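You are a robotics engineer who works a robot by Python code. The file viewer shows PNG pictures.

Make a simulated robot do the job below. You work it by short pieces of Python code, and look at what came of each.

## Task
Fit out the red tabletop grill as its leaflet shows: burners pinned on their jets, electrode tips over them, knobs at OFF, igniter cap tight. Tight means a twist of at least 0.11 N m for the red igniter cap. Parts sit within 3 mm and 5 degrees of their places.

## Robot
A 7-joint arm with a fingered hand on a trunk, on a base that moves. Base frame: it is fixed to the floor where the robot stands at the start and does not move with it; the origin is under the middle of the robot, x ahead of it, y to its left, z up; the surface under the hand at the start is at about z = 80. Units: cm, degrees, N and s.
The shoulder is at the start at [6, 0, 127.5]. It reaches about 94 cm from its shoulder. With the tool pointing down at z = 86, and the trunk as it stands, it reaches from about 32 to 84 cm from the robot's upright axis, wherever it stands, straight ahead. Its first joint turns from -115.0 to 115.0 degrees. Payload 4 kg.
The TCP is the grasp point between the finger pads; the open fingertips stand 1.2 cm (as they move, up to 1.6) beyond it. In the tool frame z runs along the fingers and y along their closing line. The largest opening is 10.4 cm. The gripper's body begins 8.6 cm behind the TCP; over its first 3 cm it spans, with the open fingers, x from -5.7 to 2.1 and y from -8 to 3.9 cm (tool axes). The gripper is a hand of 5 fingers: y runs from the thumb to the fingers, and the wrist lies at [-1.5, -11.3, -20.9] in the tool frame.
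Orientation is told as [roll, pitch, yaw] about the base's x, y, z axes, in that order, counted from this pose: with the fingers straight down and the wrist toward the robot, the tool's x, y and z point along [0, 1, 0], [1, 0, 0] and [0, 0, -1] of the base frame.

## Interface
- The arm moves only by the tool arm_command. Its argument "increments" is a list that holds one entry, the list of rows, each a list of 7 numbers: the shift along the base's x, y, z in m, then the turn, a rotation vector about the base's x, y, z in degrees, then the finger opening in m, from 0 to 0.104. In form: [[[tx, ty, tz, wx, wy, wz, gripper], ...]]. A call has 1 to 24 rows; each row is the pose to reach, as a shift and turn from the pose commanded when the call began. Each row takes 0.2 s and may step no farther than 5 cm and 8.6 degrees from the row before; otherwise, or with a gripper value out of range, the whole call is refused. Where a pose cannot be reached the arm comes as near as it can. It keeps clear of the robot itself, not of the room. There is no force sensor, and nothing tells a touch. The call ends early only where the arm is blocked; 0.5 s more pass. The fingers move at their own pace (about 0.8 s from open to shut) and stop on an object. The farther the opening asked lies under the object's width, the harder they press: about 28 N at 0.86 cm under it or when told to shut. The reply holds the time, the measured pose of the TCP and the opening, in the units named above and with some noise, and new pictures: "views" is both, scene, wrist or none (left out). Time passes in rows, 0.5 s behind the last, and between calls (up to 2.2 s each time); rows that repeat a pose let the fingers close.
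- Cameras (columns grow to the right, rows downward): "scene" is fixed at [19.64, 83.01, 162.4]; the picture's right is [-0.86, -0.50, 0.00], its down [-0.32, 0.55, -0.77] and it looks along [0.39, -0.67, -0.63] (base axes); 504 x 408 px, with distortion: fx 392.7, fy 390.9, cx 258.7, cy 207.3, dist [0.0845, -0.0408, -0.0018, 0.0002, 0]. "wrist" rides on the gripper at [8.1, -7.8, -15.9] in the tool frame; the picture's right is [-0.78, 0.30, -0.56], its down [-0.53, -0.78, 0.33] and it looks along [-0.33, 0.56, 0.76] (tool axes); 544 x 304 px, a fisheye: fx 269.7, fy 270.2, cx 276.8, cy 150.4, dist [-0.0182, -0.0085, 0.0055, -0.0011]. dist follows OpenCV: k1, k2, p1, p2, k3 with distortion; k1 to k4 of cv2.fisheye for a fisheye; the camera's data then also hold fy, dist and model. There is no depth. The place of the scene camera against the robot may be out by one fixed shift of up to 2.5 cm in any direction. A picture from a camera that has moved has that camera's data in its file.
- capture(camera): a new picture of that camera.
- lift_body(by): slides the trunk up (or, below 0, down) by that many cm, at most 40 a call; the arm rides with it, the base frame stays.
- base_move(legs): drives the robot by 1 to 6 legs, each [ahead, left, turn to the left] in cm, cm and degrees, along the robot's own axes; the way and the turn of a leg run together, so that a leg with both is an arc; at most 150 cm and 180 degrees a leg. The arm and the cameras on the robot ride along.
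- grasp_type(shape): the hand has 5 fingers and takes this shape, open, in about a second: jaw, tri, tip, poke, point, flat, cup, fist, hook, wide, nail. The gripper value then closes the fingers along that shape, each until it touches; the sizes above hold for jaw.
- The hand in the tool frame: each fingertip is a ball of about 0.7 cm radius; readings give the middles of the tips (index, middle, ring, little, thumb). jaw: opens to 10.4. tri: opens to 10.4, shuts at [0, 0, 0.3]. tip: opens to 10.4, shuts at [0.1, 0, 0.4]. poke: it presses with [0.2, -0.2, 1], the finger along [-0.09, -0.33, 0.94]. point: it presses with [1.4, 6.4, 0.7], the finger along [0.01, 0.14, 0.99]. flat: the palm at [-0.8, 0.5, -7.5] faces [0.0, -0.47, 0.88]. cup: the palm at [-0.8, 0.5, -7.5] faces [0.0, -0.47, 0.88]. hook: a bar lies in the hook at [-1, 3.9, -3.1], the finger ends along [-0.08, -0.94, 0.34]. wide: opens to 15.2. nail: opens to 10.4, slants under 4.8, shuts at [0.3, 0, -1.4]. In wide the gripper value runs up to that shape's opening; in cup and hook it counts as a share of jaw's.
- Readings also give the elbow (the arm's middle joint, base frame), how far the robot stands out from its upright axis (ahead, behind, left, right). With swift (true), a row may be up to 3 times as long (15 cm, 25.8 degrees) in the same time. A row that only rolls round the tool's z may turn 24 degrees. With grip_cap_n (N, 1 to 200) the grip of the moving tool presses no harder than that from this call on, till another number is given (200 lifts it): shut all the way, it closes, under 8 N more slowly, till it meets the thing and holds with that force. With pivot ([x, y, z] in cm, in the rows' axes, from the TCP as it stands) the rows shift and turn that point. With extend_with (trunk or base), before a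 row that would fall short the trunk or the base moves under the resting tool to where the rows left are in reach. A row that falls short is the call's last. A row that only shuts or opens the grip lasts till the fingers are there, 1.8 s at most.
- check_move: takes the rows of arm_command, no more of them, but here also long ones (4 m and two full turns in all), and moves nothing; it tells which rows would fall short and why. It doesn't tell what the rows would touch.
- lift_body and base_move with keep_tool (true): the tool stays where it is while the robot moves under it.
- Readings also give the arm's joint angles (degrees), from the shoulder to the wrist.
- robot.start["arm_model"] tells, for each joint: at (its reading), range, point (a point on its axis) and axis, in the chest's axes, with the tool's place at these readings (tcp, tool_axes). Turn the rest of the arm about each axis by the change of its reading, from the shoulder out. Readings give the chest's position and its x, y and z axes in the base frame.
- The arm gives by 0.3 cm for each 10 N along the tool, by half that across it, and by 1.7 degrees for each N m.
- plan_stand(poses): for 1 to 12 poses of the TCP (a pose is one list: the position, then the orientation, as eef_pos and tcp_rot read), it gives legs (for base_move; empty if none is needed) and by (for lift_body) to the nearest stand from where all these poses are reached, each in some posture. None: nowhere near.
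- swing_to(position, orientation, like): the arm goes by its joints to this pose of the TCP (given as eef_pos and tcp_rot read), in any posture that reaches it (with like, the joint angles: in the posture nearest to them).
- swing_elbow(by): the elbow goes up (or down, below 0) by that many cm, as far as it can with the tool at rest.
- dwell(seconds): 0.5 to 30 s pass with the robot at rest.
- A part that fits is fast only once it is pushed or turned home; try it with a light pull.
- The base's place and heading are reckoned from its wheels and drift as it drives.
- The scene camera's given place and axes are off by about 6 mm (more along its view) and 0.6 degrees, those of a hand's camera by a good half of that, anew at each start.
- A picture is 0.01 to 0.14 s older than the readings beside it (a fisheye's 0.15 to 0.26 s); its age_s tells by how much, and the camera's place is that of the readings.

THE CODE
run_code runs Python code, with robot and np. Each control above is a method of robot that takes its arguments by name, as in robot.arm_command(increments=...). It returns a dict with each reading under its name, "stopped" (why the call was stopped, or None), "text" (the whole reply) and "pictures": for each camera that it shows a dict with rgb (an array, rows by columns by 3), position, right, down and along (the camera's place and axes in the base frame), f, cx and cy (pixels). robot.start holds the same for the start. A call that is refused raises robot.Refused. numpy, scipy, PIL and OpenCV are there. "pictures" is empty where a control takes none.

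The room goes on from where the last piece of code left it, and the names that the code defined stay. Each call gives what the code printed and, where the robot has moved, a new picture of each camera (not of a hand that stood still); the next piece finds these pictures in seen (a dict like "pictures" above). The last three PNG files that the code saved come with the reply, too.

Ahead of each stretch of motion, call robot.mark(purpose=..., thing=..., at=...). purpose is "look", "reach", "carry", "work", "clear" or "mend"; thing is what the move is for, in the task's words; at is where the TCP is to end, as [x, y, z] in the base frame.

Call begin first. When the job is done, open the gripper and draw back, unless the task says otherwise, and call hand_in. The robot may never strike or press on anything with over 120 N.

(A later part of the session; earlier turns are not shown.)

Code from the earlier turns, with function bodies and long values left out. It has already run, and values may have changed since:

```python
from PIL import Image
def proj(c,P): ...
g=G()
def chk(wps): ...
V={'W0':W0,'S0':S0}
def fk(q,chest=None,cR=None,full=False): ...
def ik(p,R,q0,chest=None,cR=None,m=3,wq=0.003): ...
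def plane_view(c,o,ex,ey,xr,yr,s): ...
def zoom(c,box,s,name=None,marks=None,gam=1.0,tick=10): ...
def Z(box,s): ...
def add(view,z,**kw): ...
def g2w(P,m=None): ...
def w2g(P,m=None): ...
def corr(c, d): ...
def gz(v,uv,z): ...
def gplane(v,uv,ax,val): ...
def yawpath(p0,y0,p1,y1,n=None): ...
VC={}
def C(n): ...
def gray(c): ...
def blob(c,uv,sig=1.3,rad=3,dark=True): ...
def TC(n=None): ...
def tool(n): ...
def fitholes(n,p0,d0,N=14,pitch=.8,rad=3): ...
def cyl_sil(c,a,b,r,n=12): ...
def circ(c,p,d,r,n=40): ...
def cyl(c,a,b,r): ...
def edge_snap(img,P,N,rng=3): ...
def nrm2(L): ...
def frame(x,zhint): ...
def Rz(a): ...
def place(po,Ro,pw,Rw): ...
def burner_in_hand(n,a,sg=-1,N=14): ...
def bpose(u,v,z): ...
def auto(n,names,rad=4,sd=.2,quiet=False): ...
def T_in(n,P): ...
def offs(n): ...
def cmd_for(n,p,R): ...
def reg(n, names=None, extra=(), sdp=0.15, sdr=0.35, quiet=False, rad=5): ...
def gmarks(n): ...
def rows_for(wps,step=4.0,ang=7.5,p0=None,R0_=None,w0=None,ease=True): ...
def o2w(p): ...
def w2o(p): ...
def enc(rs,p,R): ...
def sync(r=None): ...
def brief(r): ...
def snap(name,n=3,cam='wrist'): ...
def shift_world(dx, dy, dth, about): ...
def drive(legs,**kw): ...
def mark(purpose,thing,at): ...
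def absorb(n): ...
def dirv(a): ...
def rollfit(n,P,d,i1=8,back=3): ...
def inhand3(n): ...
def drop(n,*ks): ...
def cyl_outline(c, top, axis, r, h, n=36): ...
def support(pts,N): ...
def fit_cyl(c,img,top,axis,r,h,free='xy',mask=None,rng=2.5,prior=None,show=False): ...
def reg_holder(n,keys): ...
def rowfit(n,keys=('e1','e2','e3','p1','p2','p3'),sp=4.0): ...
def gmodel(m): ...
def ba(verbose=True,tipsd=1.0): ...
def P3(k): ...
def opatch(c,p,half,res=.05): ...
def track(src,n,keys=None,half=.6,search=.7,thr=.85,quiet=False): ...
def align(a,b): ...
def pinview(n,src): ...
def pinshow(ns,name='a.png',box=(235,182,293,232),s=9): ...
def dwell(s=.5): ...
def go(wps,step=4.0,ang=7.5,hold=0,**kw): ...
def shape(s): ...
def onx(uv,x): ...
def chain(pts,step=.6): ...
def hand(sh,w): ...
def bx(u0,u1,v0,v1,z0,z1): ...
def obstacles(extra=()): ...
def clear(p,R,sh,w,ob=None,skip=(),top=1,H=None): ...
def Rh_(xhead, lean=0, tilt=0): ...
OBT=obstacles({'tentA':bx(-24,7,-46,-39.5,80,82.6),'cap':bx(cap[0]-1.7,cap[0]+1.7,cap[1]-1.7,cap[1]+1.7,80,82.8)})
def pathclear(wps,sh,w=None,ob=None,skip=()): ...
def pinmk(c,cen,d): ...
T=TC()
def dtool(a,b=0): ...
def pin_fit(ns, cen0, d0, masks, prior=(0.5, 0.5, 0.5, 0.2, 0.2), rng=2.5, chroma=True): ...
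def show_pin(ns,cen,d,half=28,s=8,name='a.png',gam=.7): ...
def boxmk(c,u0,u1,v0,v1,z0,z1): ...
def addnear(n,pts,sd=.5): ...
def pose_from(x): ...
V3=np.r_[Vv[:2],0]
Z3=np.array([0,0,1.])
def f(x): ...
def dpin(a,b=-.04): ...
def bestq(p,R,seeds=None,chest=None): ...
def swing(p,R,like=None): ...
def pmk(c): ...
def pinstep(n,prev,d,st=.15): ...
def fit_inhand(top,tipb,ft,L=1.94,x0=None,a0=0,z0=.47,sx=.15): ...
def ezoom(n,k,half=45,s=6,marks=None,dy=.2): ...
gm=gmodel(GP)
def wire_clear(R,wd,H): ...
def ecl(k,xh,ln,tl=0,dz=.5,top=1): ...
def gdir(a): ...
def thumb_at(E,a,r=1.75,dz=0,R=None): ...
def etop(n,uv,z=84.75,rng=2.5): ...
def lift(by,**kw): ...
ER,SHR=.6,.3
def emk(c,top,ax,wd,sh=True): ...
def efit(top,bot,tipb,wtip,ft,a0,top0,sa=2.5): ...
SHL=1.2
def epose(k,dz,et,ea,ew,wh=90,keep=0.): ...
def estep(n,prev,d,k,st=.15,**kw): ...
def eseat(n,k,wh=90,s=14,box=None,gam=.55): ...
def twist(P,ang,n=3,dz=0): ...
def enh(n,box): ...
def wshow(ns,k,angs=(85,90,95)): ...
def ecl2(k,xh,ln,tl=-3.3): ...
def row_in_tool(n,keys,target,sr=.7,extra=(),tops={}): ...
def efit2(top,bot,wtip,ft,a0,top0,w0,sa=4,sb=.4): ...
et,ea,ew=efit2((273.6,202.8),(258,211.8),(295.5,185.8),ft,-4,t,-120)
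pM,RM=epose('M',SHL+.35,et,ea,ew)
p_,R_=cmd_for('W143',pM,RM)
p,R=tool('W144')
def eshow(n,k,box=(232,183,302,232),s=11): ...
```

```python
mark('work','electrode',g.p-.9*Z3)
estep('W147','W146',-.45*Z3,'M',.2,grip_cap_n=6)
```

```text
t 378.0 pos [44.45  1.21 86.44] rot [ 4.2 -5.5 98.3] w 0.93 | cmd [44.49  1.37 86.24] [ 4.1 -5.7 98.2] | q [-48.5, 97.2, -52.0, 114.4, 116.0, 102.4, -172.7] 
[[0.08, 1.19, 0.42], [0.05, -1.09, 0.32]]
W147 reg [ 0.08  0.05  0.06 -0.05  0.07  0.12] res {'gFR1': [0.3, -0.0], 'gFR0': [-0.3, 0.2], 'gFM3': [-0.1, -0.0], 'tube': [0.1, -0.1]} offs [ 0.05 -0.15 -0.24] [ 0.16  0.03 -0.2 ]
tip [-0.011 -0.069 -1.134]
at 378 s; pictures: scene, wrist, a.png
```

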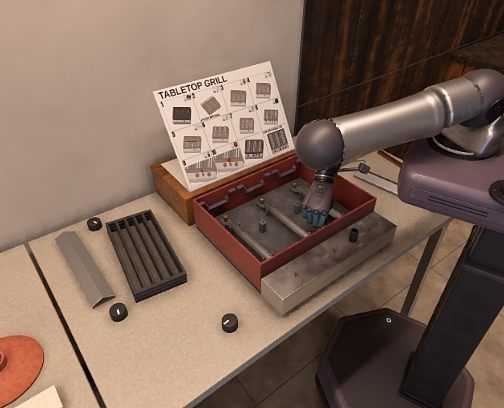

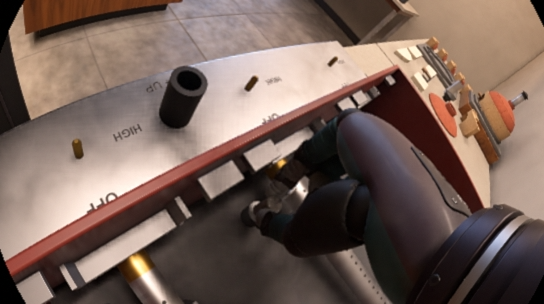

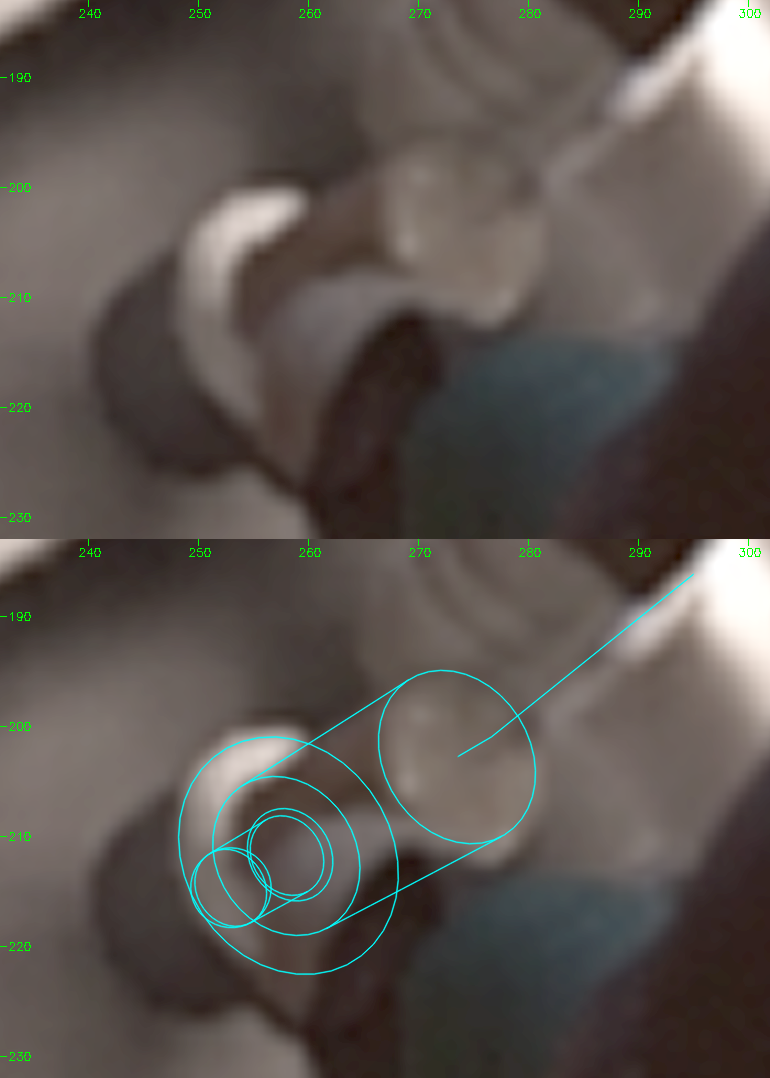

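```python
estep('W148','W147',.1*g.R[:,1]*np.array([1,1,0])-.6*Z3,'M',.2,grip_cap_n=12)
```

```text
t 379.3 pos [44.41  1.42 86.11] rot [ 4.2 -5.5 98.3] w 0.81 | cmd [44.48  1.47 85.64] [ 4.1 -5.7 98.2] | q [-48.3, 97.4, -51.6, 113.9, 116.3, 102.0, -172.6] 
[[0.08, 1.19, 0.42], [0.05, -0.85, 0.38]]
W148 reg [ 0.04 -0.04  0.05  0.06  0.01  0.08] res {'gFR1': [0.3, -0.1], 'gFR0': [-0.3, 0.3], 'gFM3': [-0.0, -0.1], 'tube': [0.1, -0.1]} offs [ 0.03 -0.12 -0.48] [-0.01 -0.04 -0.16]
tip [-0.034  0.003 -1.495]
at 379 s; pictures: scene, wrist, a.png
```

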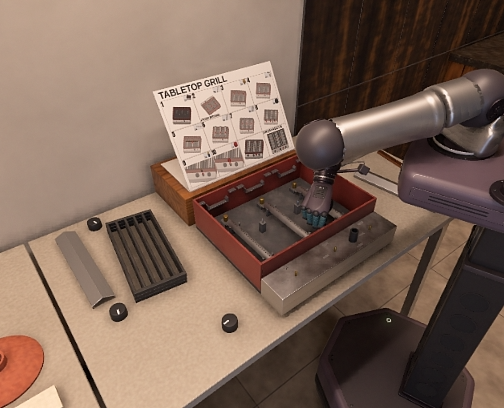

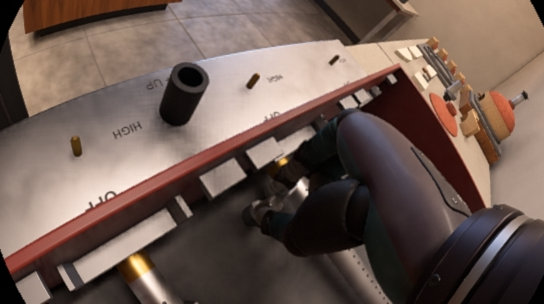

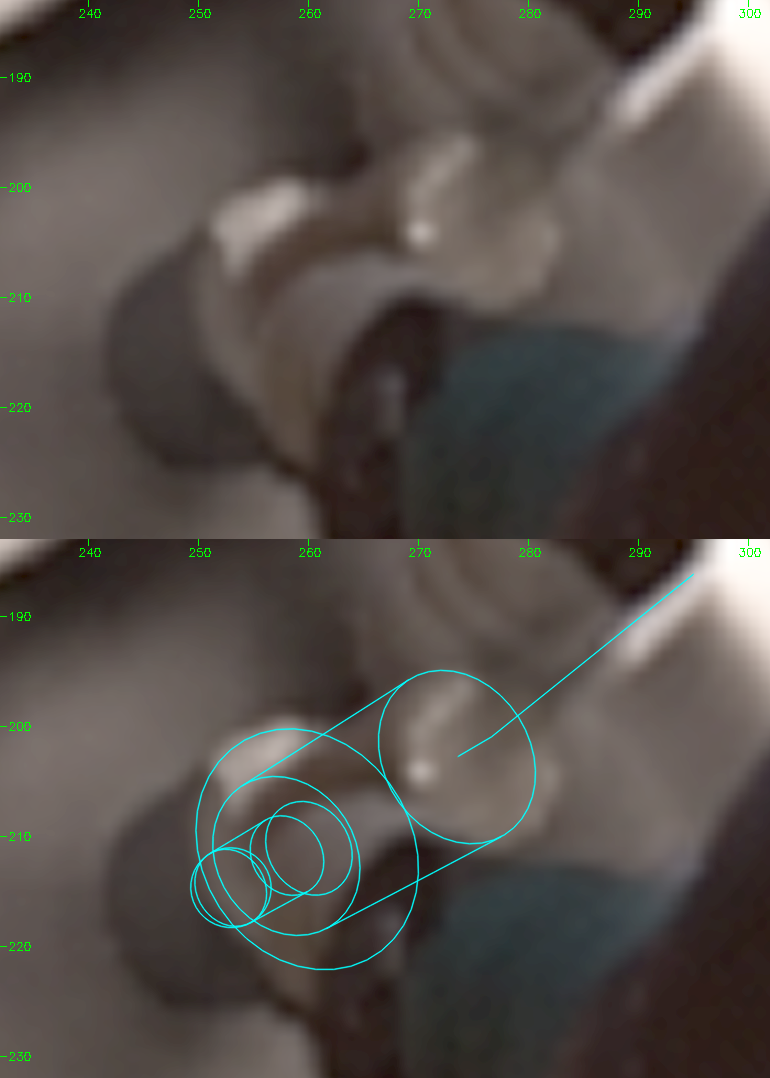

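```python
Image.fromarray(np.vstack([eseat('W147','M'),eseat('W148','M')])).save('a.png')
```

```text
at 379 s; pictures: a.png
```

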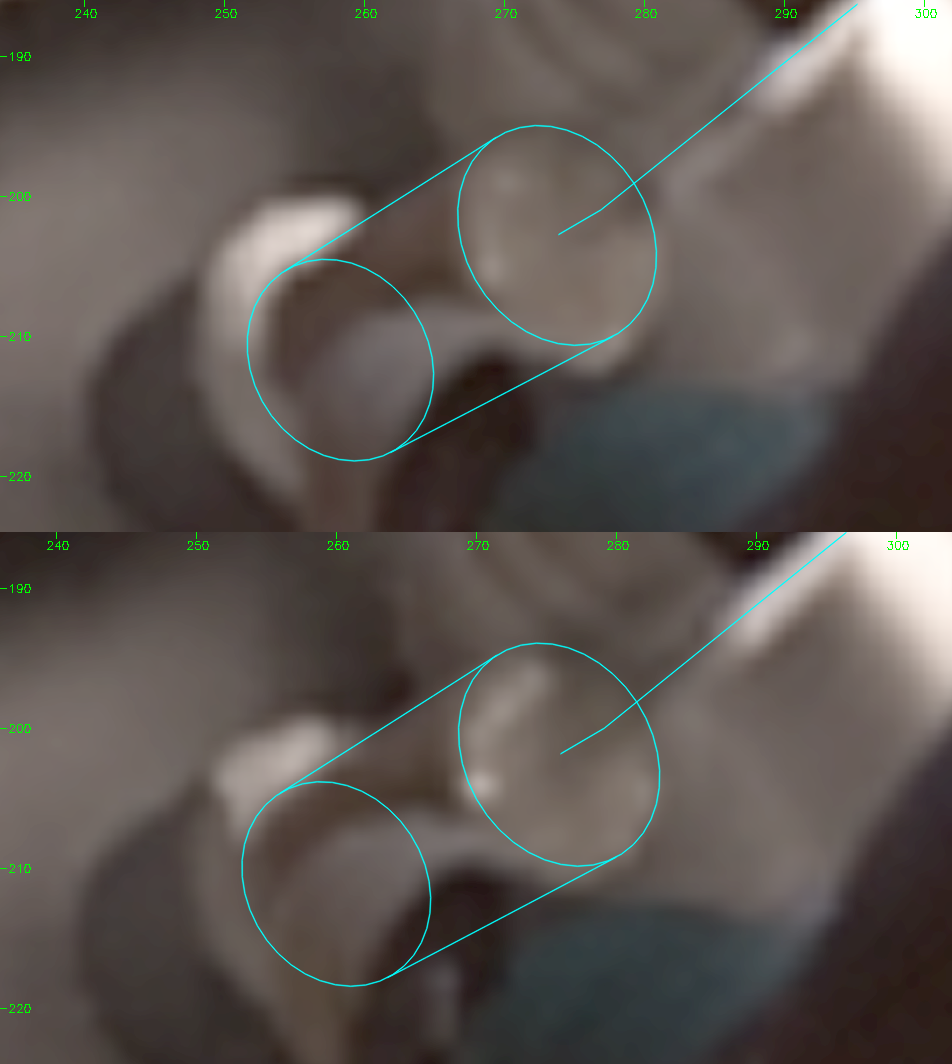

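```python
p0=g.p.copy()
go([(p0-.25*Z3,None,None,.25)],hold=1,grip_cap_n=14)
print(g.last['eef_pos'][2]-g.p[2])
go([(p0+.55*Z3,None,None,.4)],hold=0)
estep('W149','W148',.45*Z3,'M',.25,grip_cap_n=7)
Image.fromarray(np.vstack([eseat('W148','M'),eseat('W149','M')])).save('a.png')
```

```text
t 380.2 pos [44.44  1.33 86.1 ] rot [ 4.2 -5.6 98.3] w 0.86 | cmd [44.48  1.47 85.39] [ 4.1 -5.7 98.2] | q [-48.3, 97.5, -51.4, 113.8, 116.4, 101.9, -172.7] 
0.7087376337324685
t 381.2 pos [44.48  1.43 86.24] rot [ 4.3 -5.4 98.3] w 0.82 | cmd [44.48  1.47 86.19] [ 4.1 -5.7 98.2] | q [-48.4, 97.0, -51.6, 114.2, 116.0, 101.8, -172.8] 
t 382.6 pos [44.49  1.41 86.81] rot [ 4.2 -5.5 98.3] w 0.74 | cmd [44.48  1.47 86.64] [ 4.1 -5.7 98.2] | q [-48.9, 97.1, -52.1, 114.6, 116.2, 102.6, -172.5] 
[[0.04, 1.19, 0.31], [0.02, -1.05, 0.26]]
W149 reg [-0.04  0.06  0.1  -0.09 -0.06  0.04] res {'gFR1': [0.2, -0.0], 'gFR0': [-0.3, 0.2], 'gFM3': [-0.1, -0.1], 'tube': [0.1, 0.0]} offs [ 0.09 -0.19 -0.14] [ 0.27 -0.08 -0.13]
tip [-0.113  0.031 -0.841]
at 383 s; pictures: scene, wrist, a.png
```

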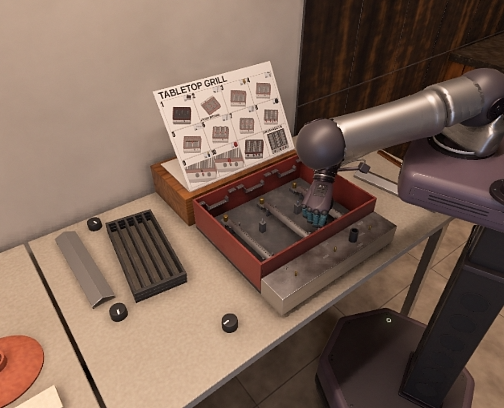

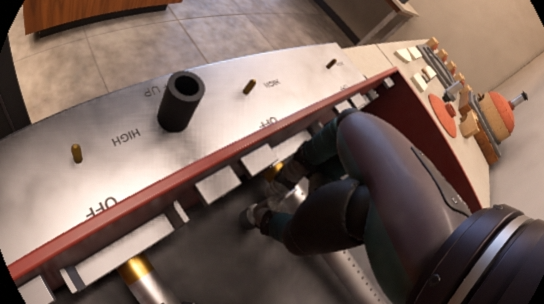

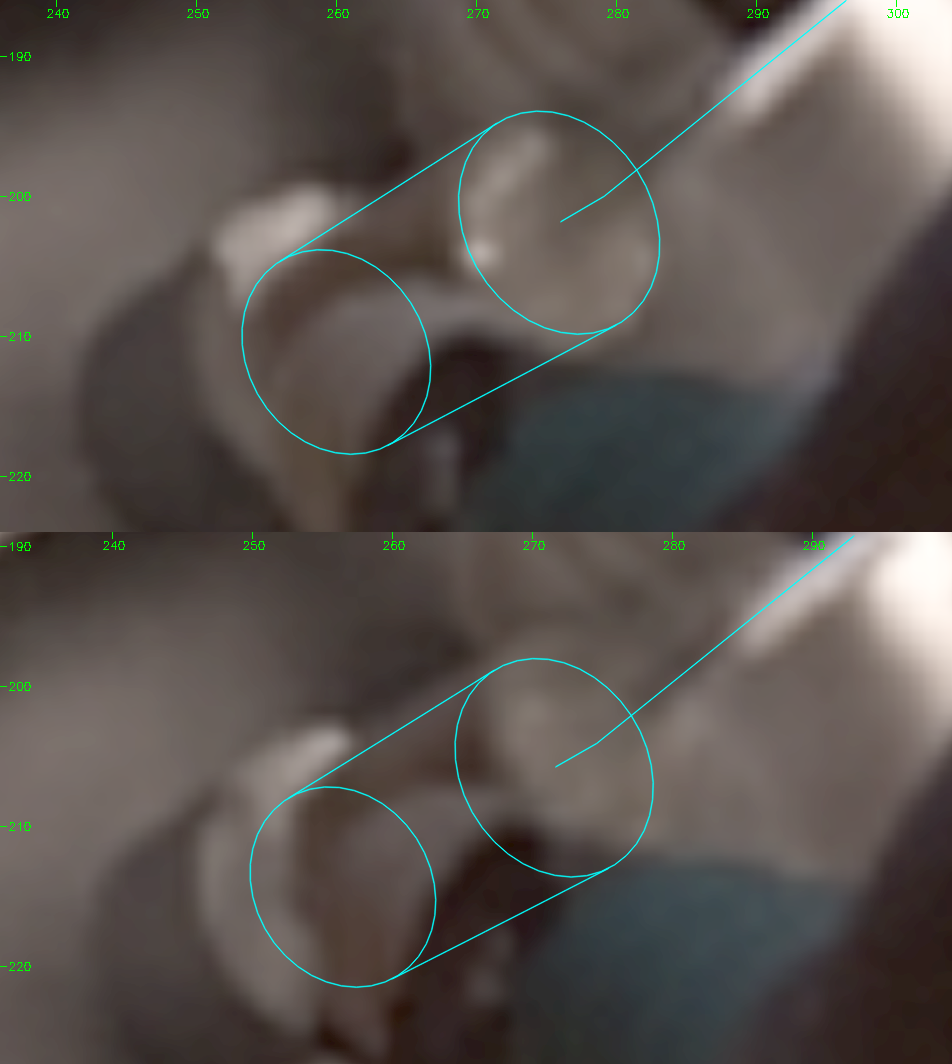

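```python
print(V['W149'].keys())
for i in range(118,150):
    n='W%d'%i
    if n in V:
        v=V[n]
        try:
            p,R=tool(n); print(n,w2g(p).round(2),offs(n)[0].round(2), v.get('w'))
        except Exception as e: print(n,e)
```

```text
dict_keys(['position', 'right', 'down', 'along', 'f', 'cx', 'cy', 'fy', 'dist', 'model', 'age_s', 'rgb', 'tcp', 'rd', 'cmd', 'stand'])
W118 [ 27.61 -32.85  87.02] [-0.05 -0.19 -0.16] None
W119 [ 25.94 -33.47  87.09] [-0.07 -0.11 -0.17] None
W120 [ 25.82 -33.63  84.41] [ 0.04 -0.13 -0.1 ] None
W121 [ 25.79 -33.66  84.32] [-0.01 -0.13 -0.01] None
W122 [ 25.78 -33.65  84.31] [-0.01 -0.14 -0.  ] None
W123 [ 25.75 -33.62  87.54] [ 0.01 -0.18 -0.03] None
W124 [-11.87 -17.59  89.21] [ 0.19 -0.15 -0.17] None
W125 [-11.81 -17.6   87.83] [ 0.12 -0.1  -0.19] None
W126 [-11.87 -17.62  87.22] [ 0.13 -0.09 -0.13] None
W127 [-11.89 -17.66  86.73] [ 0.17 -0.06 -0.05] None
W128 [-11.88 -17.64  86.32] [ 0.17 -0.05 -0.24] None
W129 [-11.94 -17.62  86.01] [ 0.21 -0.09 -0.42] None
W130 [-11.96 -17.65  85.96] [ 0.24 -0.07 -0.59] None
W131 [-11.94 -17.66  86.17] [ 0.23 -0.05 -0.05] None
W132 [-11.93 -17.65  86.38] [ 0.22 -0.05 -0.01] None
W133 [-11.92 -17.69  86.38] [ 0.22 -0.02 -0.01] None
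W134 [-11.92 -17.69  86.38] [ 0.22 -0.02 -0.01] None
W135 [-11.87 -17.64  86.16] [ 0.16 -0.04  0.05] None
W136 [-11.82 -17.71  86.17] [0.15 0.04 0.05] None
W137 [-11.91 -17.66  86.18] [ 0.2  -0.03 -0.26] None
W138 [-11.66 -17.16  88.23] [ 0.21 -0.15  0.18] None
W139 [ 27.41 -37.43  87.31] [ 0.11 -0.15 -0.23] None
W140 [ 27.52 -37.39  84.53] [-0.01 -0.03 -0.14] None
W141 [ 27.52 -37.4   84.53] [-0.01 -0.02 -0.13] None
W142 [ 27.28 -37.21  87.73] [ 0.14 -0.28 -0.13] None
W143 [-11.83  -3.65  89.35] [ 0.03 -0.17 -0.23] None
W144 [-11.85  -3.68  87.87] [-0.02 -0.22 -0.13] None
W145 [-11.83  -3.74  87.48] [-0.02 -0.19 -0.24] None
W146 [-11.9   -3.74  86.9 ] [ 0.04 -0.22 -0.21] None
W147 [-11.88  -3.81  86.48] [ 0.05 -0.15 -0.24] None
W148 [-11.9   -3.75  86.12] [ 0.03 -0.12 -0.48] None
W149 [-11.98  -3.7   86.78] [ 0.09 -0.19 -0.14] None
at 383 s; pictures: none, as the robot has not moved
```

```python
A=np.vstack([eseat(n,'R',s=8) for n in('W128','W130','W131','W132')])
B=np.vstack([eseat(n,'M',s=8) for n in('W146','W147','W148','W149')])
Image.fromarray(np.hstack([A,B])).save('a.png')
```

```text
at 383 s; pictures: a.png
```

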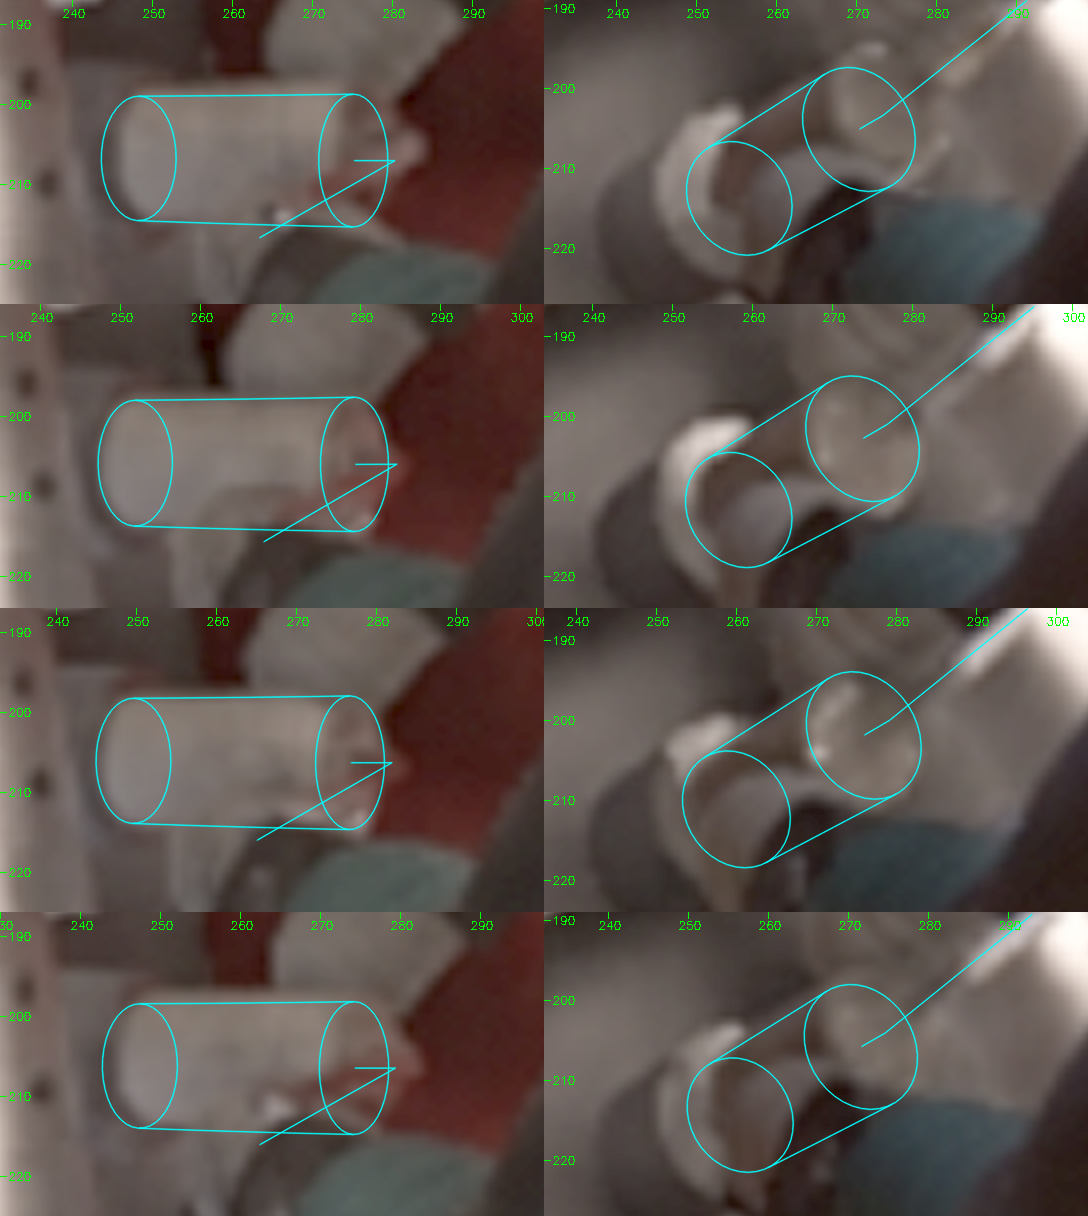

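```python
A=np.vstack([eseat(n,'R',s=8) for n in('W127','W129','W133','W134')])
B=np.vstack([eseat(n,'R',s=8) for n in('W135','W136','W137','W138')])
Image.fromarray(np.hstack([A,B])).save('a.png')
for i in range(126,150):
    v=V['W%d'%i]; print(i, v['rd'] if not isinstance(v['rd'],dict) else {k:v['rd'][k] for k in list(v['rd'])[:3]}, v['cmd'][0].round(2))
```

```text
126 {'stopped': None, 'time_s': 332.6, 'eef_pos': [39.57, -11.33, 87.13]} [ 39.45 -11.4   87.09]
127 {'stopped': None, 'time_s': 333.9, 'eef_pos': [39.46, -11.4, 86.67]} [ 39.45 -11.4   86.69]
128 {'stopped': None, 'time_s': 335.4, 'eef_pos': [39.53, -11.35, 86.05]} [ 39.46 -11.37  86.09]
129 {'stopped': None, 'time_s': 337.6, 'eef_pos': [39.47, -11.21, 85.77]} [ 39.46 -11.37  85.59]
130 {'stopped': None, 'time_s': 338.4, 'eef_pos': [39.52, -11.37, 85.86]} [ 39.46 -11.37  85.37]
131 {'stopped': None, 'time_s': 339.9, 'eef_pos': [39.43, -11.29, 85.99]} [ 39.46 -11.37  86.12]
132 {'stopped': None, 'time_s': 341.1, 'eef_pos': [39.48, -11.34, 86.43]} [ 39.46 -11.37  86.37]
133 {'stopped': None, 'time_s': 342.5, 'eef_pos': [39.49, -11.35, 86.42]} [ 39.46 -11.37  86.37]
134 {'stopped': None, 'time_s': 342.5, 'eef_pos': [39.49, -11.35, 86.42]} [ 39.46 -11.37  86.37]
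135 {'stopped': None, 'time_s': 346.3, 'eef_pos': [39.6, -11.3, 86.18]} [ 39.48 -11.37  86.22]
136 {'stopped': None, 'time_s': 347.7, 'eef_pos': [39.47, -11.46, 86.14]} [ 39.48 -11.37  86.22]
137 {'stopped': None, 'time_s': 351.4, 'eef_pos': [39.63, -11.32, 85.9]} [ 39.46 -11.37  85.92]
138 {'stopped': None, 'time_s': 354.0, 'eef_pos': [39.93, -11.16, 88.39]} [ 39.89 -11.11  88.42]
139 {'stopped': None, 'time_s': 360.1, 'eef_pos': [68.47, -44.45, 87.15]} [ 68.52 -44.46  87.07]
140 {'stopped': None, 'time_s': 361.8, 'eef_pos': [68.73, -44.6, 84.55]} [ 68.52 -44.34  84.4 ]
141 {'stopped': None, 'time_s': 363.3, 'eef_pos': [68.73, -44.6, 84.54]} [ 68.52 -44.34  84.4 ]
142 {'stopped': None, 'time_s': 365.2, 'eef_pos': [68.68, -44.27, 87.59]} [ 68.52 -44.34  87.6 ]
143 {'stopped': None, 'time_s': 372.6, 'eef_pos': [44.67, 1.45, 89.34]} [44.58  1.47 89.12]
144 {'stopped': None, 'time_s': 374.5, 'eef_pos': [44.67, 1.46, 87.82]} [44.51  1.4  87.74]
145 {'stopped': None, 'time_s': 375.6, 'eef_pos': [44.65, 1.31, 87.48]} [44.49  1.37 87.24]
146 {'stopped': None, 'time_s': 376.9, 'eef_pos': [44.66, 1.42, 86.85]} [44.49  1.37 86.69]
147 {'stopped': None, 'time_s': 378.0, 'eef_pos': [44.55, 1.25, 86.44]} [44.49  1.37 86.24]
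148 {'stopped': None, 'time_s': 379.3, 'eef_pos': [44.51, 1.46, 86.11]} [44.48  1.47 85.64]
149 {'stopped': None, 'time_s': 382.6, 'eef_pos': [44.59, 1.45, 86.81]} [44.48  1.47 86.64]
at 383 s; pictures: a.png
```

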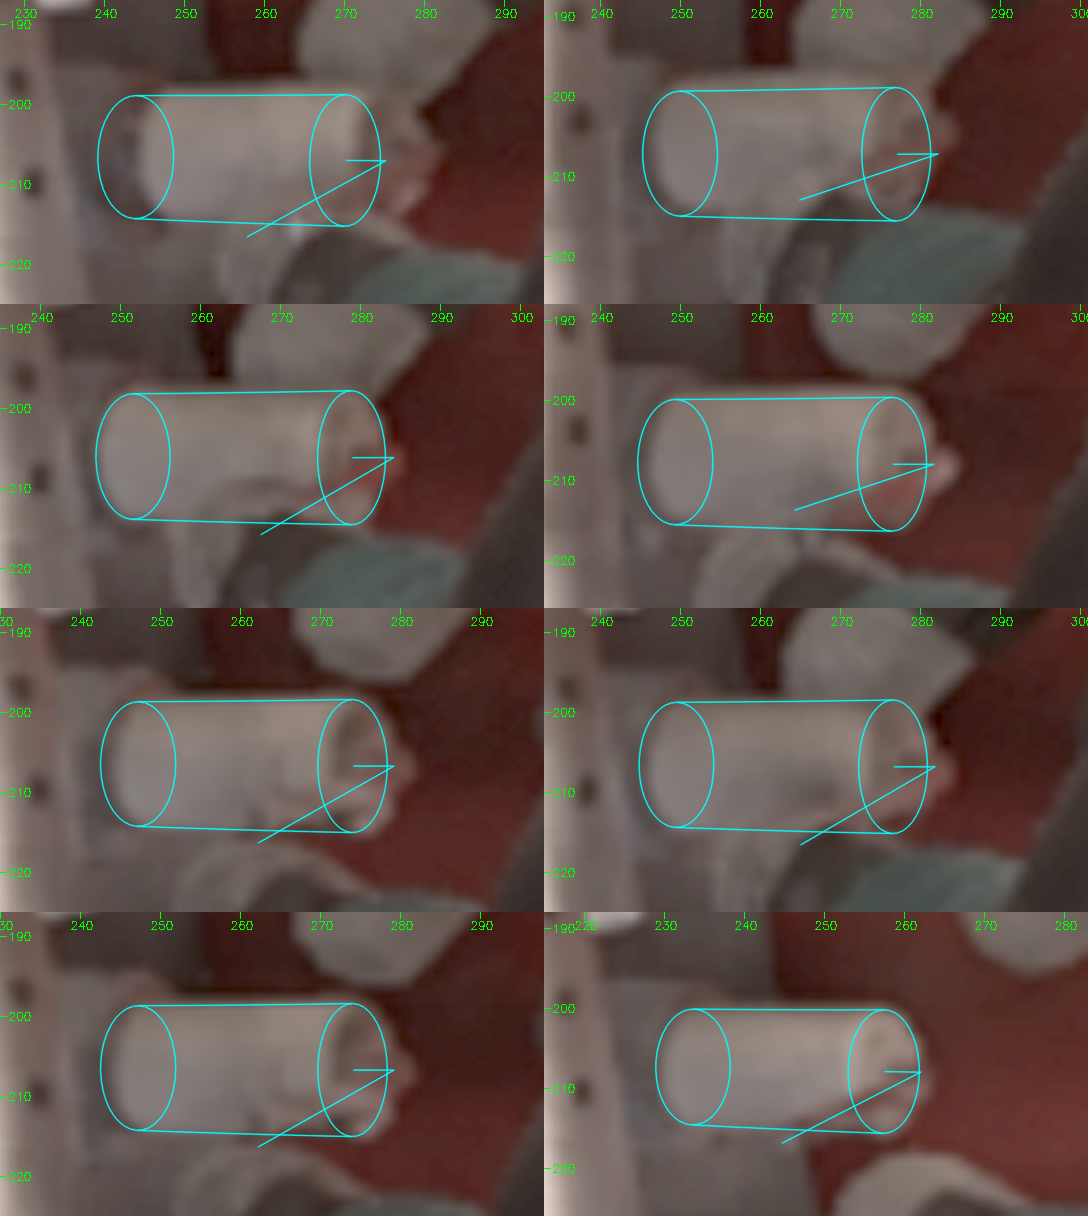

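```python
import re
ks=[k for k in V if re.match(r'W\d+$',k)]
for n in ks:
    v=V[n]
    try:
        p,R=tool(n); q=w2g(p)
        if q[0]>8 and q[0]<16 and abs(q[1])<20 and q[2]<91:
            print(n,v['rd']['time_s'],q.round(2),'cmdz %.2f'%v['cmd'][0][2],'rd-cmd %.2f'%(v['rd']['eef_pos'][2]-v['cmd'][0][2]),'offs %.2f'%offs(n)[0][2],[ (k,v['rd'][k]) for k in v['rd'] if 'grip' in k or 'open' in k])
    except Exception as e: pass
```

```text
W30 95.2 [10.26 13.7  89.33] cmdz 89.30 rd-cmd 0.02 offs -0.03 []
W31 96.5 [10.71 14.28 87.29] cmdz 87.17 rd-cmd 0.04 offs -0.11 []
W32 98.0 [10.83 14.4  86.68] cmdz 86.02 rd-cmd 0.53 offs -0.65 []
W33 99.2 [10.67 14.4  86.65] cmdz 86.57 rd-cmd 0.16 offs -0.08 []
W34 100.6 [10.63 14.38 86.05] cmdz 85.87 rd-cmd 0.01 offs -0.18 []
W35 101.9 [10.43 14.33 85.54] cmdz 84.92 rd-cmd 0.19 offs -0.61 []
W36 102.6 [10.45 14.39 85.4 ] cmdz 85.67 rd-cmd -0.40 offs 0.28 []
W37 103.1 [10.46 14.39 85.41] cmdz 85.67 rd-cmd -0.39 offs 0.26 []
W44 132.7 [10.51  0.14 88.59] cmdz 88.52 rd-cmd -0.01 offs -0.07 []
W46 141.2 [ 9.95 -4.58 85.58] cmdz 85.32 rd-cmd 0.11 offs -0.26 []
W47 143.9 [ 9.93 -4.58 83.85] cmdz 83.42 rd-cmd 0.33 offs -0.43 []
W48 145.1 [ 9.88 -4.66 85.2 ] cmdz 85.02 rd-cmd -0.04 offs -0.18 []
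W49 145.1 [ 9.88 -4.66 85.2 ] cmdz 85.02 rd-cmd -0.04 offs -0.18 []
W58 171.3 [10.33  0.46 89.46] cmdz 89.30 rd-cmd -0.11 offs -0.16 []
W59 172.7 [10.22  0.04 87.47] cmdz 87.23 rd-cmd 0.03 offs -0.24 []
W60 174.5 [10.41  0.17 86.56] cmdz 86.28 rd-cmd 0.10 offs -0.27 []
W61 174.5 [10.31  0.03 86.48] cmdz 86.28 rd-cmd 0.10 offs -0.20 []
W62 176.5 [12.26  0.75 85.96] cmdz 85.86 rd-cmd 0.08 offs -0.09 []
W63 177.9 [12.77  0.46 84.16] cmdz 84.06 rd-cmd 0.10 offs -0.10 []
W64 180.2 [12.79  0.45 83.89] cmdz 83.92 rd-cmd -0.12 offs 0.03 []
W88 238.2 [ 10.39 -14.08  88.71] cmdz 88.73 rd-cmd -0.04 offs 0.02 []
W89 239.7 [ 10.76 -13.88  87.21] cmdz 87.05 rd-cmd 0.08 offs -0.16 []
W90 240.8 [ 10.77 -14.08  86.69] cmdz 86.59 rd-cmd 0.11 offs -0.10 []
W91 241.9 [ 10.7  -14.05  86.48] cmdz 86.34 rd-cmd 0.11 offs -0.14 []
W92 243.1 [ 10.79 -14.03  86.23] cmdz 86.04 rd-cmd 0.20 offs -0.19 []
W93 244.3 [ 10.76 -14.    85.88] cmdz 85.64 rd-cmd 0.31 offs -0.24 []
W94 245.7 [ 10.59 -14.18  85.97] cmdz 85.76 rd-cmd 0.05 offs -0.21 []
W95 247.2 [ 10.55 -14.15  87.75] cmdz 87.76 rd-cmd 0.08 offs 0.01 []
W96 251.2 [ 10.65 -14.21  87.11] cmdz 86.80 rd-cmd 0.28 offs -0.31 []
W97 252.5 [ 10.76 -14.19  86.69] cmdz 86.10 rd-cmd 0.56 offs -0.59 []
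W98 258.0 [ 10.67 -14.15  85.58] cmdz 85.60 rd-cmd 0.04 offs 0.02 []
W99 259.1 [ 10.7  -14.13  85.82] cmdz 86.00 rd-cmd -0.13 offs 0.18 []
W105 276.8 [10.68 -0.04 88.49] cmdz 88.54 rd-cmd 0.10 offs 0.05 []
W106 278.0 [10.31 -0.2  87.01] cmdz 87.00 rd-cmd -0.02 offs -0.01 []
W107 279.6 [10.31 -0.18 86.44] cmdz 86.25 rd-cmd 0.17 offs -0.18 []
W108 280.6 [10.53 -0.09 86.23] cmdz 86.05 rd-cmd 0.15 offs -0.18 []
W109 281.6 [10.45 -0.2  85.92] cmdz 85.72 rd-cmd 0.22 offs -0.20 []
W110 284.6 [10.52 -0.18 87.73] cmdz 87.82 rd-cmd 0.10 offs 0.09 []
W111 288.3 [10.41 -0.01 87.  ] cmdz 86.78 rd-cmd 0.25 offs -0.22 []
W112 289.6 [10.4  -0.09 86.74] cmdz 86.10 rd-cmd 0.70 offs -0.64 []
W113 294.7 [10.49 -0.11 85.51] cmdz 85.60 rd-cmd -0.05 offs 0.09 []
W114 295.9 [10.46 -0.06 85.78] cmdz 86.00 rd-cmd -0.22 offs 0.22 []
at 383 s; pictures: none, as the robot has not moved
```

```python
mark('work','electrode',[44.48,1.47,85.0])
go([(np.array([g.p[0],g.p[1],85.9]),None,None,.4)],hold=0,grip_cap_n=14)
estep('W150','W149',-.9*Z3,'M',.3,grip_cap_n=22)
Image.fromarray(np.vstack([eseat('W148','M'),eseat('W150','M')])).save('a.png')
```

```text
t 384.0 pos [44.29  1.58 86.13] rot [ 4.4 -5.7 98.5] w 0.62 | cmd [44.48  1.47 85.9 ] [ 4.1 -5.7 98.2] | q [-48.6, 97.7, -51.3, 113.8, 116.4, 102.1, -172.7] 
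t 385.9 pos [44.46  1.39 85.09] rot [ 4.5 -5.6 98.3] w 0.34 | cmd [44.48  1.47 85.  ] [ 4.1 -5.7 98.2] | q [-48.0, 98.5, -50.4, 112.6, 117.1, 101.2, -172.7] 
[[0.27, 0.71, 0.27], [0.83, 0.4, -0.09]]
W150 reg [ 0.03 -0.03  0.11  0.03 -0.02  0.04] res {'gFR1': [0.3, -0.1], 'gFR0': [-0.3, 0.2], 'gFM3': [-0.1, -0.1], 'tube': [0.0, -0.0]} offs [ 0.25 -0.28 -0.27] [-0.09 -0.36 -0.21]
tip [-0.319  0.069 -2.349]
at 386 s; pictures: scene, wrist, a.png
```

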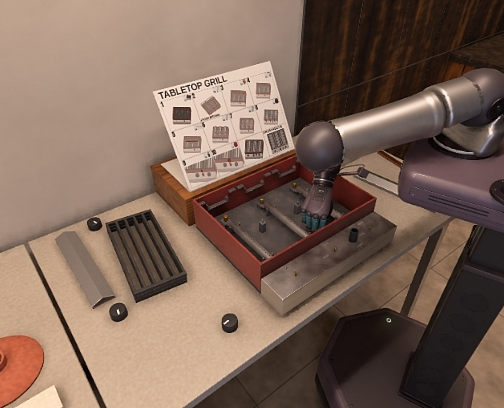

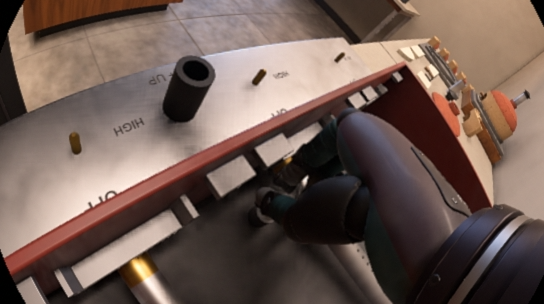

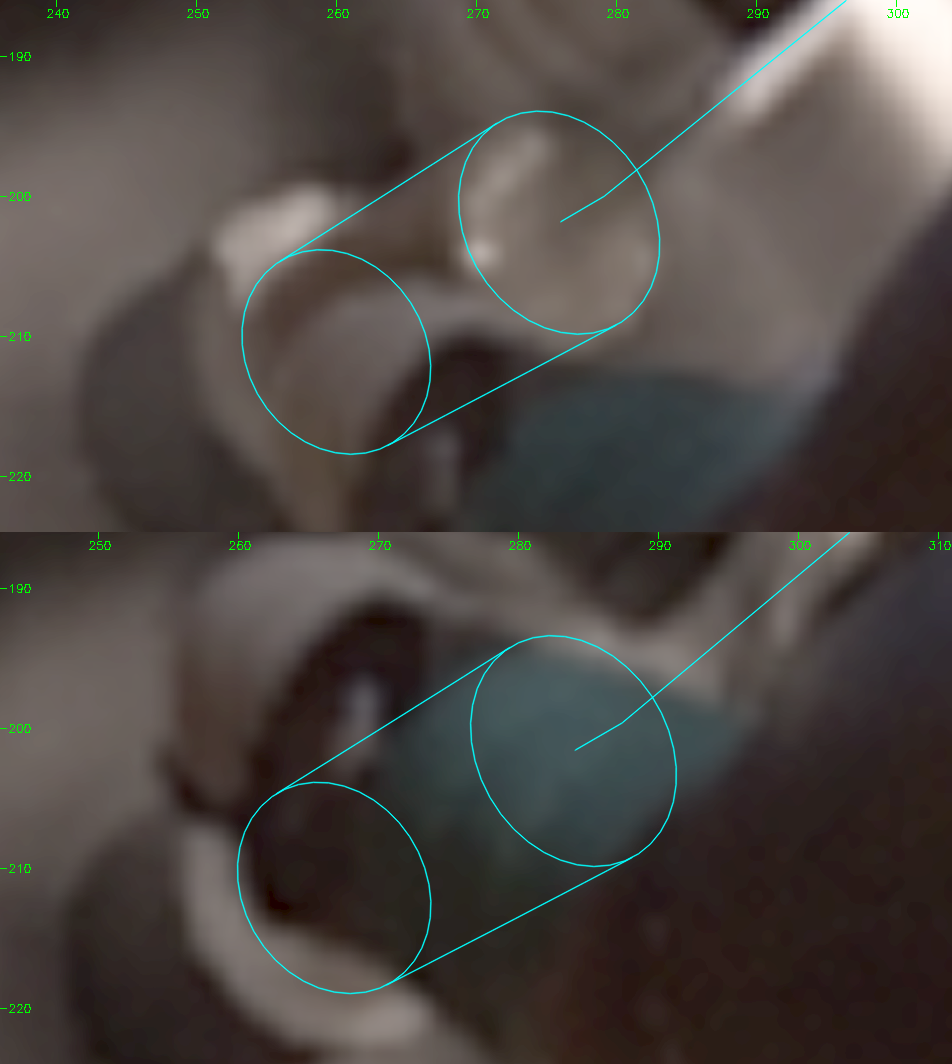

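```python
b=(225,150,335,240)
Image.fromarray(np.vstack([zoom(V['W150'],b,8,gam=.5),])).save('a.png')
print(g.last['fingertips'])
snap('S150',cam='scene')
u=proj(C('S150'),g2w(gm['sockM'])); print(u)
b=(int(u[0])-30,int(u[1])-25,int(u[0])+30,int(u[1])+20)
Image.fromarray(zoom(V['S150'],b,14,gam=.6,marks=emk(C('S150'),g2w(gm['sockM'])+2.4*Z3,-Z3,gdir(90),False))).save('b.png')
```

```text
[[0.27, 0.71, 0.27], [-0.88, -0.38, -5.19], [-2.5, -0.77, -6.08], [-3.55, -0.79, -6.5], [0.83, 0.4, -0.09]]
[319.587 236.539]
at 386 s; pictures: a.png, b.png
```

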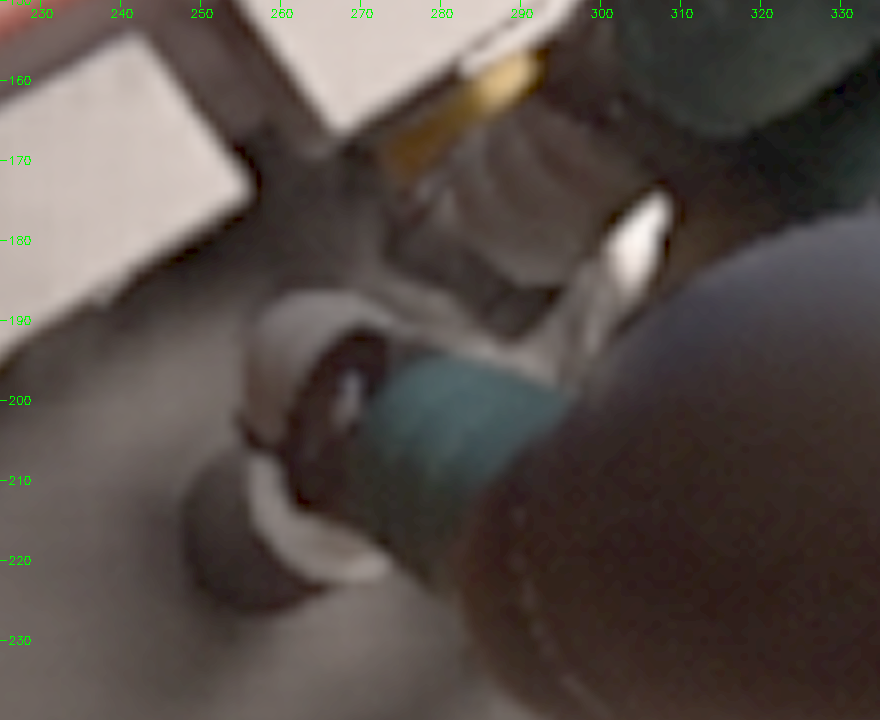

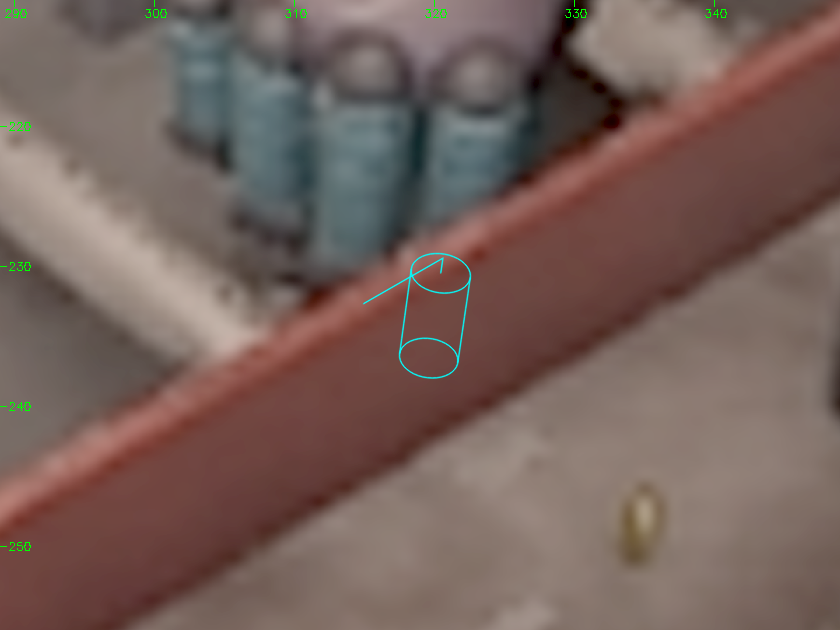

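```python
xw=g.R[:,0]*np.array([1,1,0]); xw/=np.linalg.norm(xw)
print(clear(g.p+.4*xw+.3*Z3,g.R,'tip',2.6,OBT,top=4))
mark('mend','electrode',g.p+1.3*Z3)
p0=g.p.copy()
go([(p0+.4*xw+.3*Z3,None,1.6,.4),(p0+.3*xw+.6*Z3,None,2.6,.3),(p0+1.3*Z3,None,2.6,.4)],hold=1,grip_cap_n=3.5)
snap('W151'); VC['W151']=VC['W149'].copy(); track('W149','W151',quiet=True); reg('W151')
Image.fromarray(np.vstack([eseat('W151','M',s=12,box=(232,172,312,232))])).save('a.png')
```

```text
[(('index', 'tlFM'), -0.25), (('index', 'burnM'), -0.06), (('index', 'sockM'), 0.31), (('thumb', 'sockM'), 0.63)]
t 387.9 pos [44.38  1.46 86.48] rot [ 4.3 -5.5 98.3] w 2.63 | cmd [44.48  1.47 86.3 ] [ 4.1 -5.7 98.2] | q [-48.9, 97.8, -52.1, 114.2, 116.7, 102.8, -172.4] 
W151 reg [-0.04 -0.01  0.18 -0.03 -0.06  0.05] res {'gFR1': [0.3, -0.2], 'gFR0': [-0.3, 0.2], 'gFM3': [-0.1, -0.0], 'tube': [0.1, 0.0]} offs [ 0.09 -0.13 -0.13] [ 0.13 -0.05 -0.14]
at 388 s; pictures: scene, wrist, a.png
```

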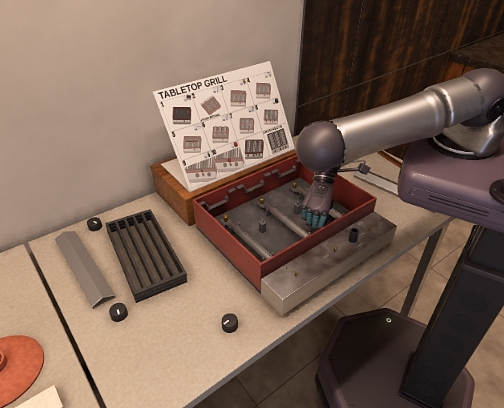

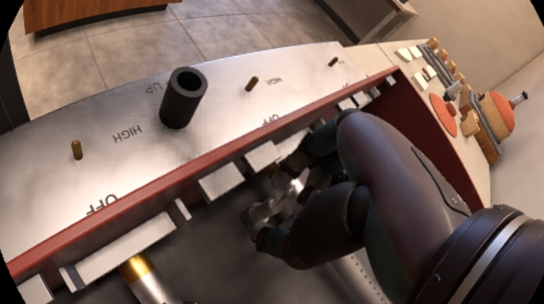

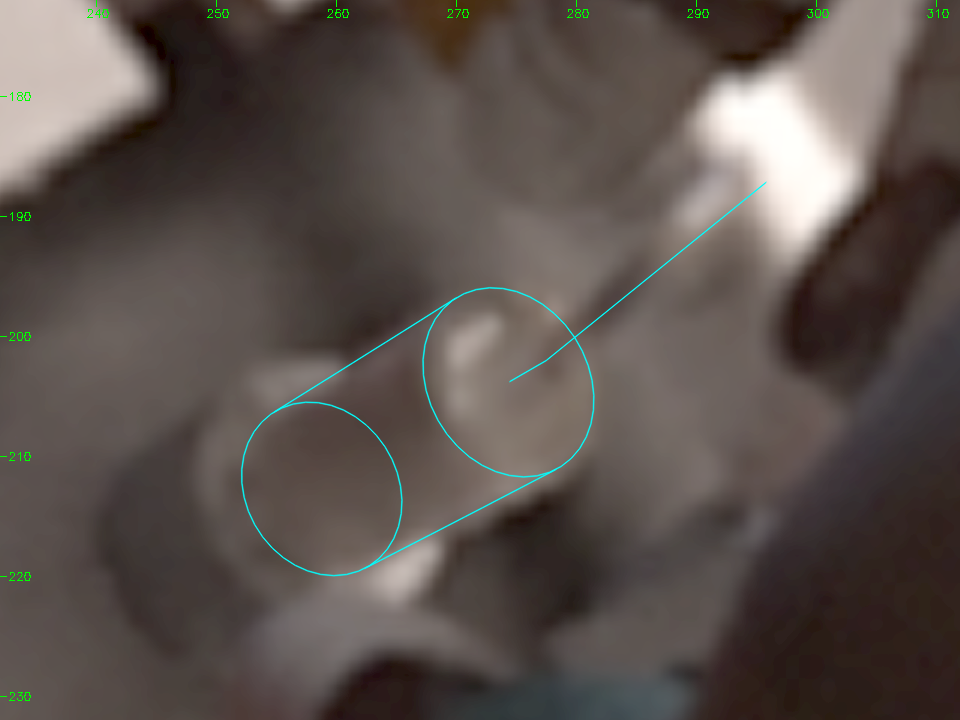

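```python
snap('W151b',4); VC['W151b']=VC['W151'].copy(); track('W151','W151b',quiet=True); reg('W151b')
def wshow2(ns,k,angs=(85,90,95,100),b=None,s=18,dz=.0):
    ims=[]
    for n in ns:
        top=g2w(gm['sock'+k])+(2.4+dz)*Z3; u=(proj(C(n),top)+proj(C(n),top+2*gdir(90)))/2; bb=b or (int(u[0])-26,int(u[1])-17,int(u[0])+26,int(u[1])+17)
        ims.append(zoom(enh(n,bb),bb,s,tick=5))
        ims.append(zoom(enh(n,bb),bb,s,tick=5,marks=[m for a in angs for m in emk(C(n),top,-Z3,gdir(a),False)[-1:]]+[circ(C(n),top,Z3,ER)]))
    Image.fromarray(np.vstack(ims)).save('a.png')
wshow2(['W151b'],'M',dz=.1)
```

```text
W151b reg [-0.04 -0.01  0.18 -0.03 -0.06  0.05] res {'gFR1': [0.3, -0.2], 'gFR0': [-0.3, 0.2], 'gFM3': [-0.1, -0.0], 'tube': [0.1, 0.0]} offs [ 0.09 -0.13 -0.13] [ 0.13 -0.05 -0.14]
at 388 s; pictures: a.png
```

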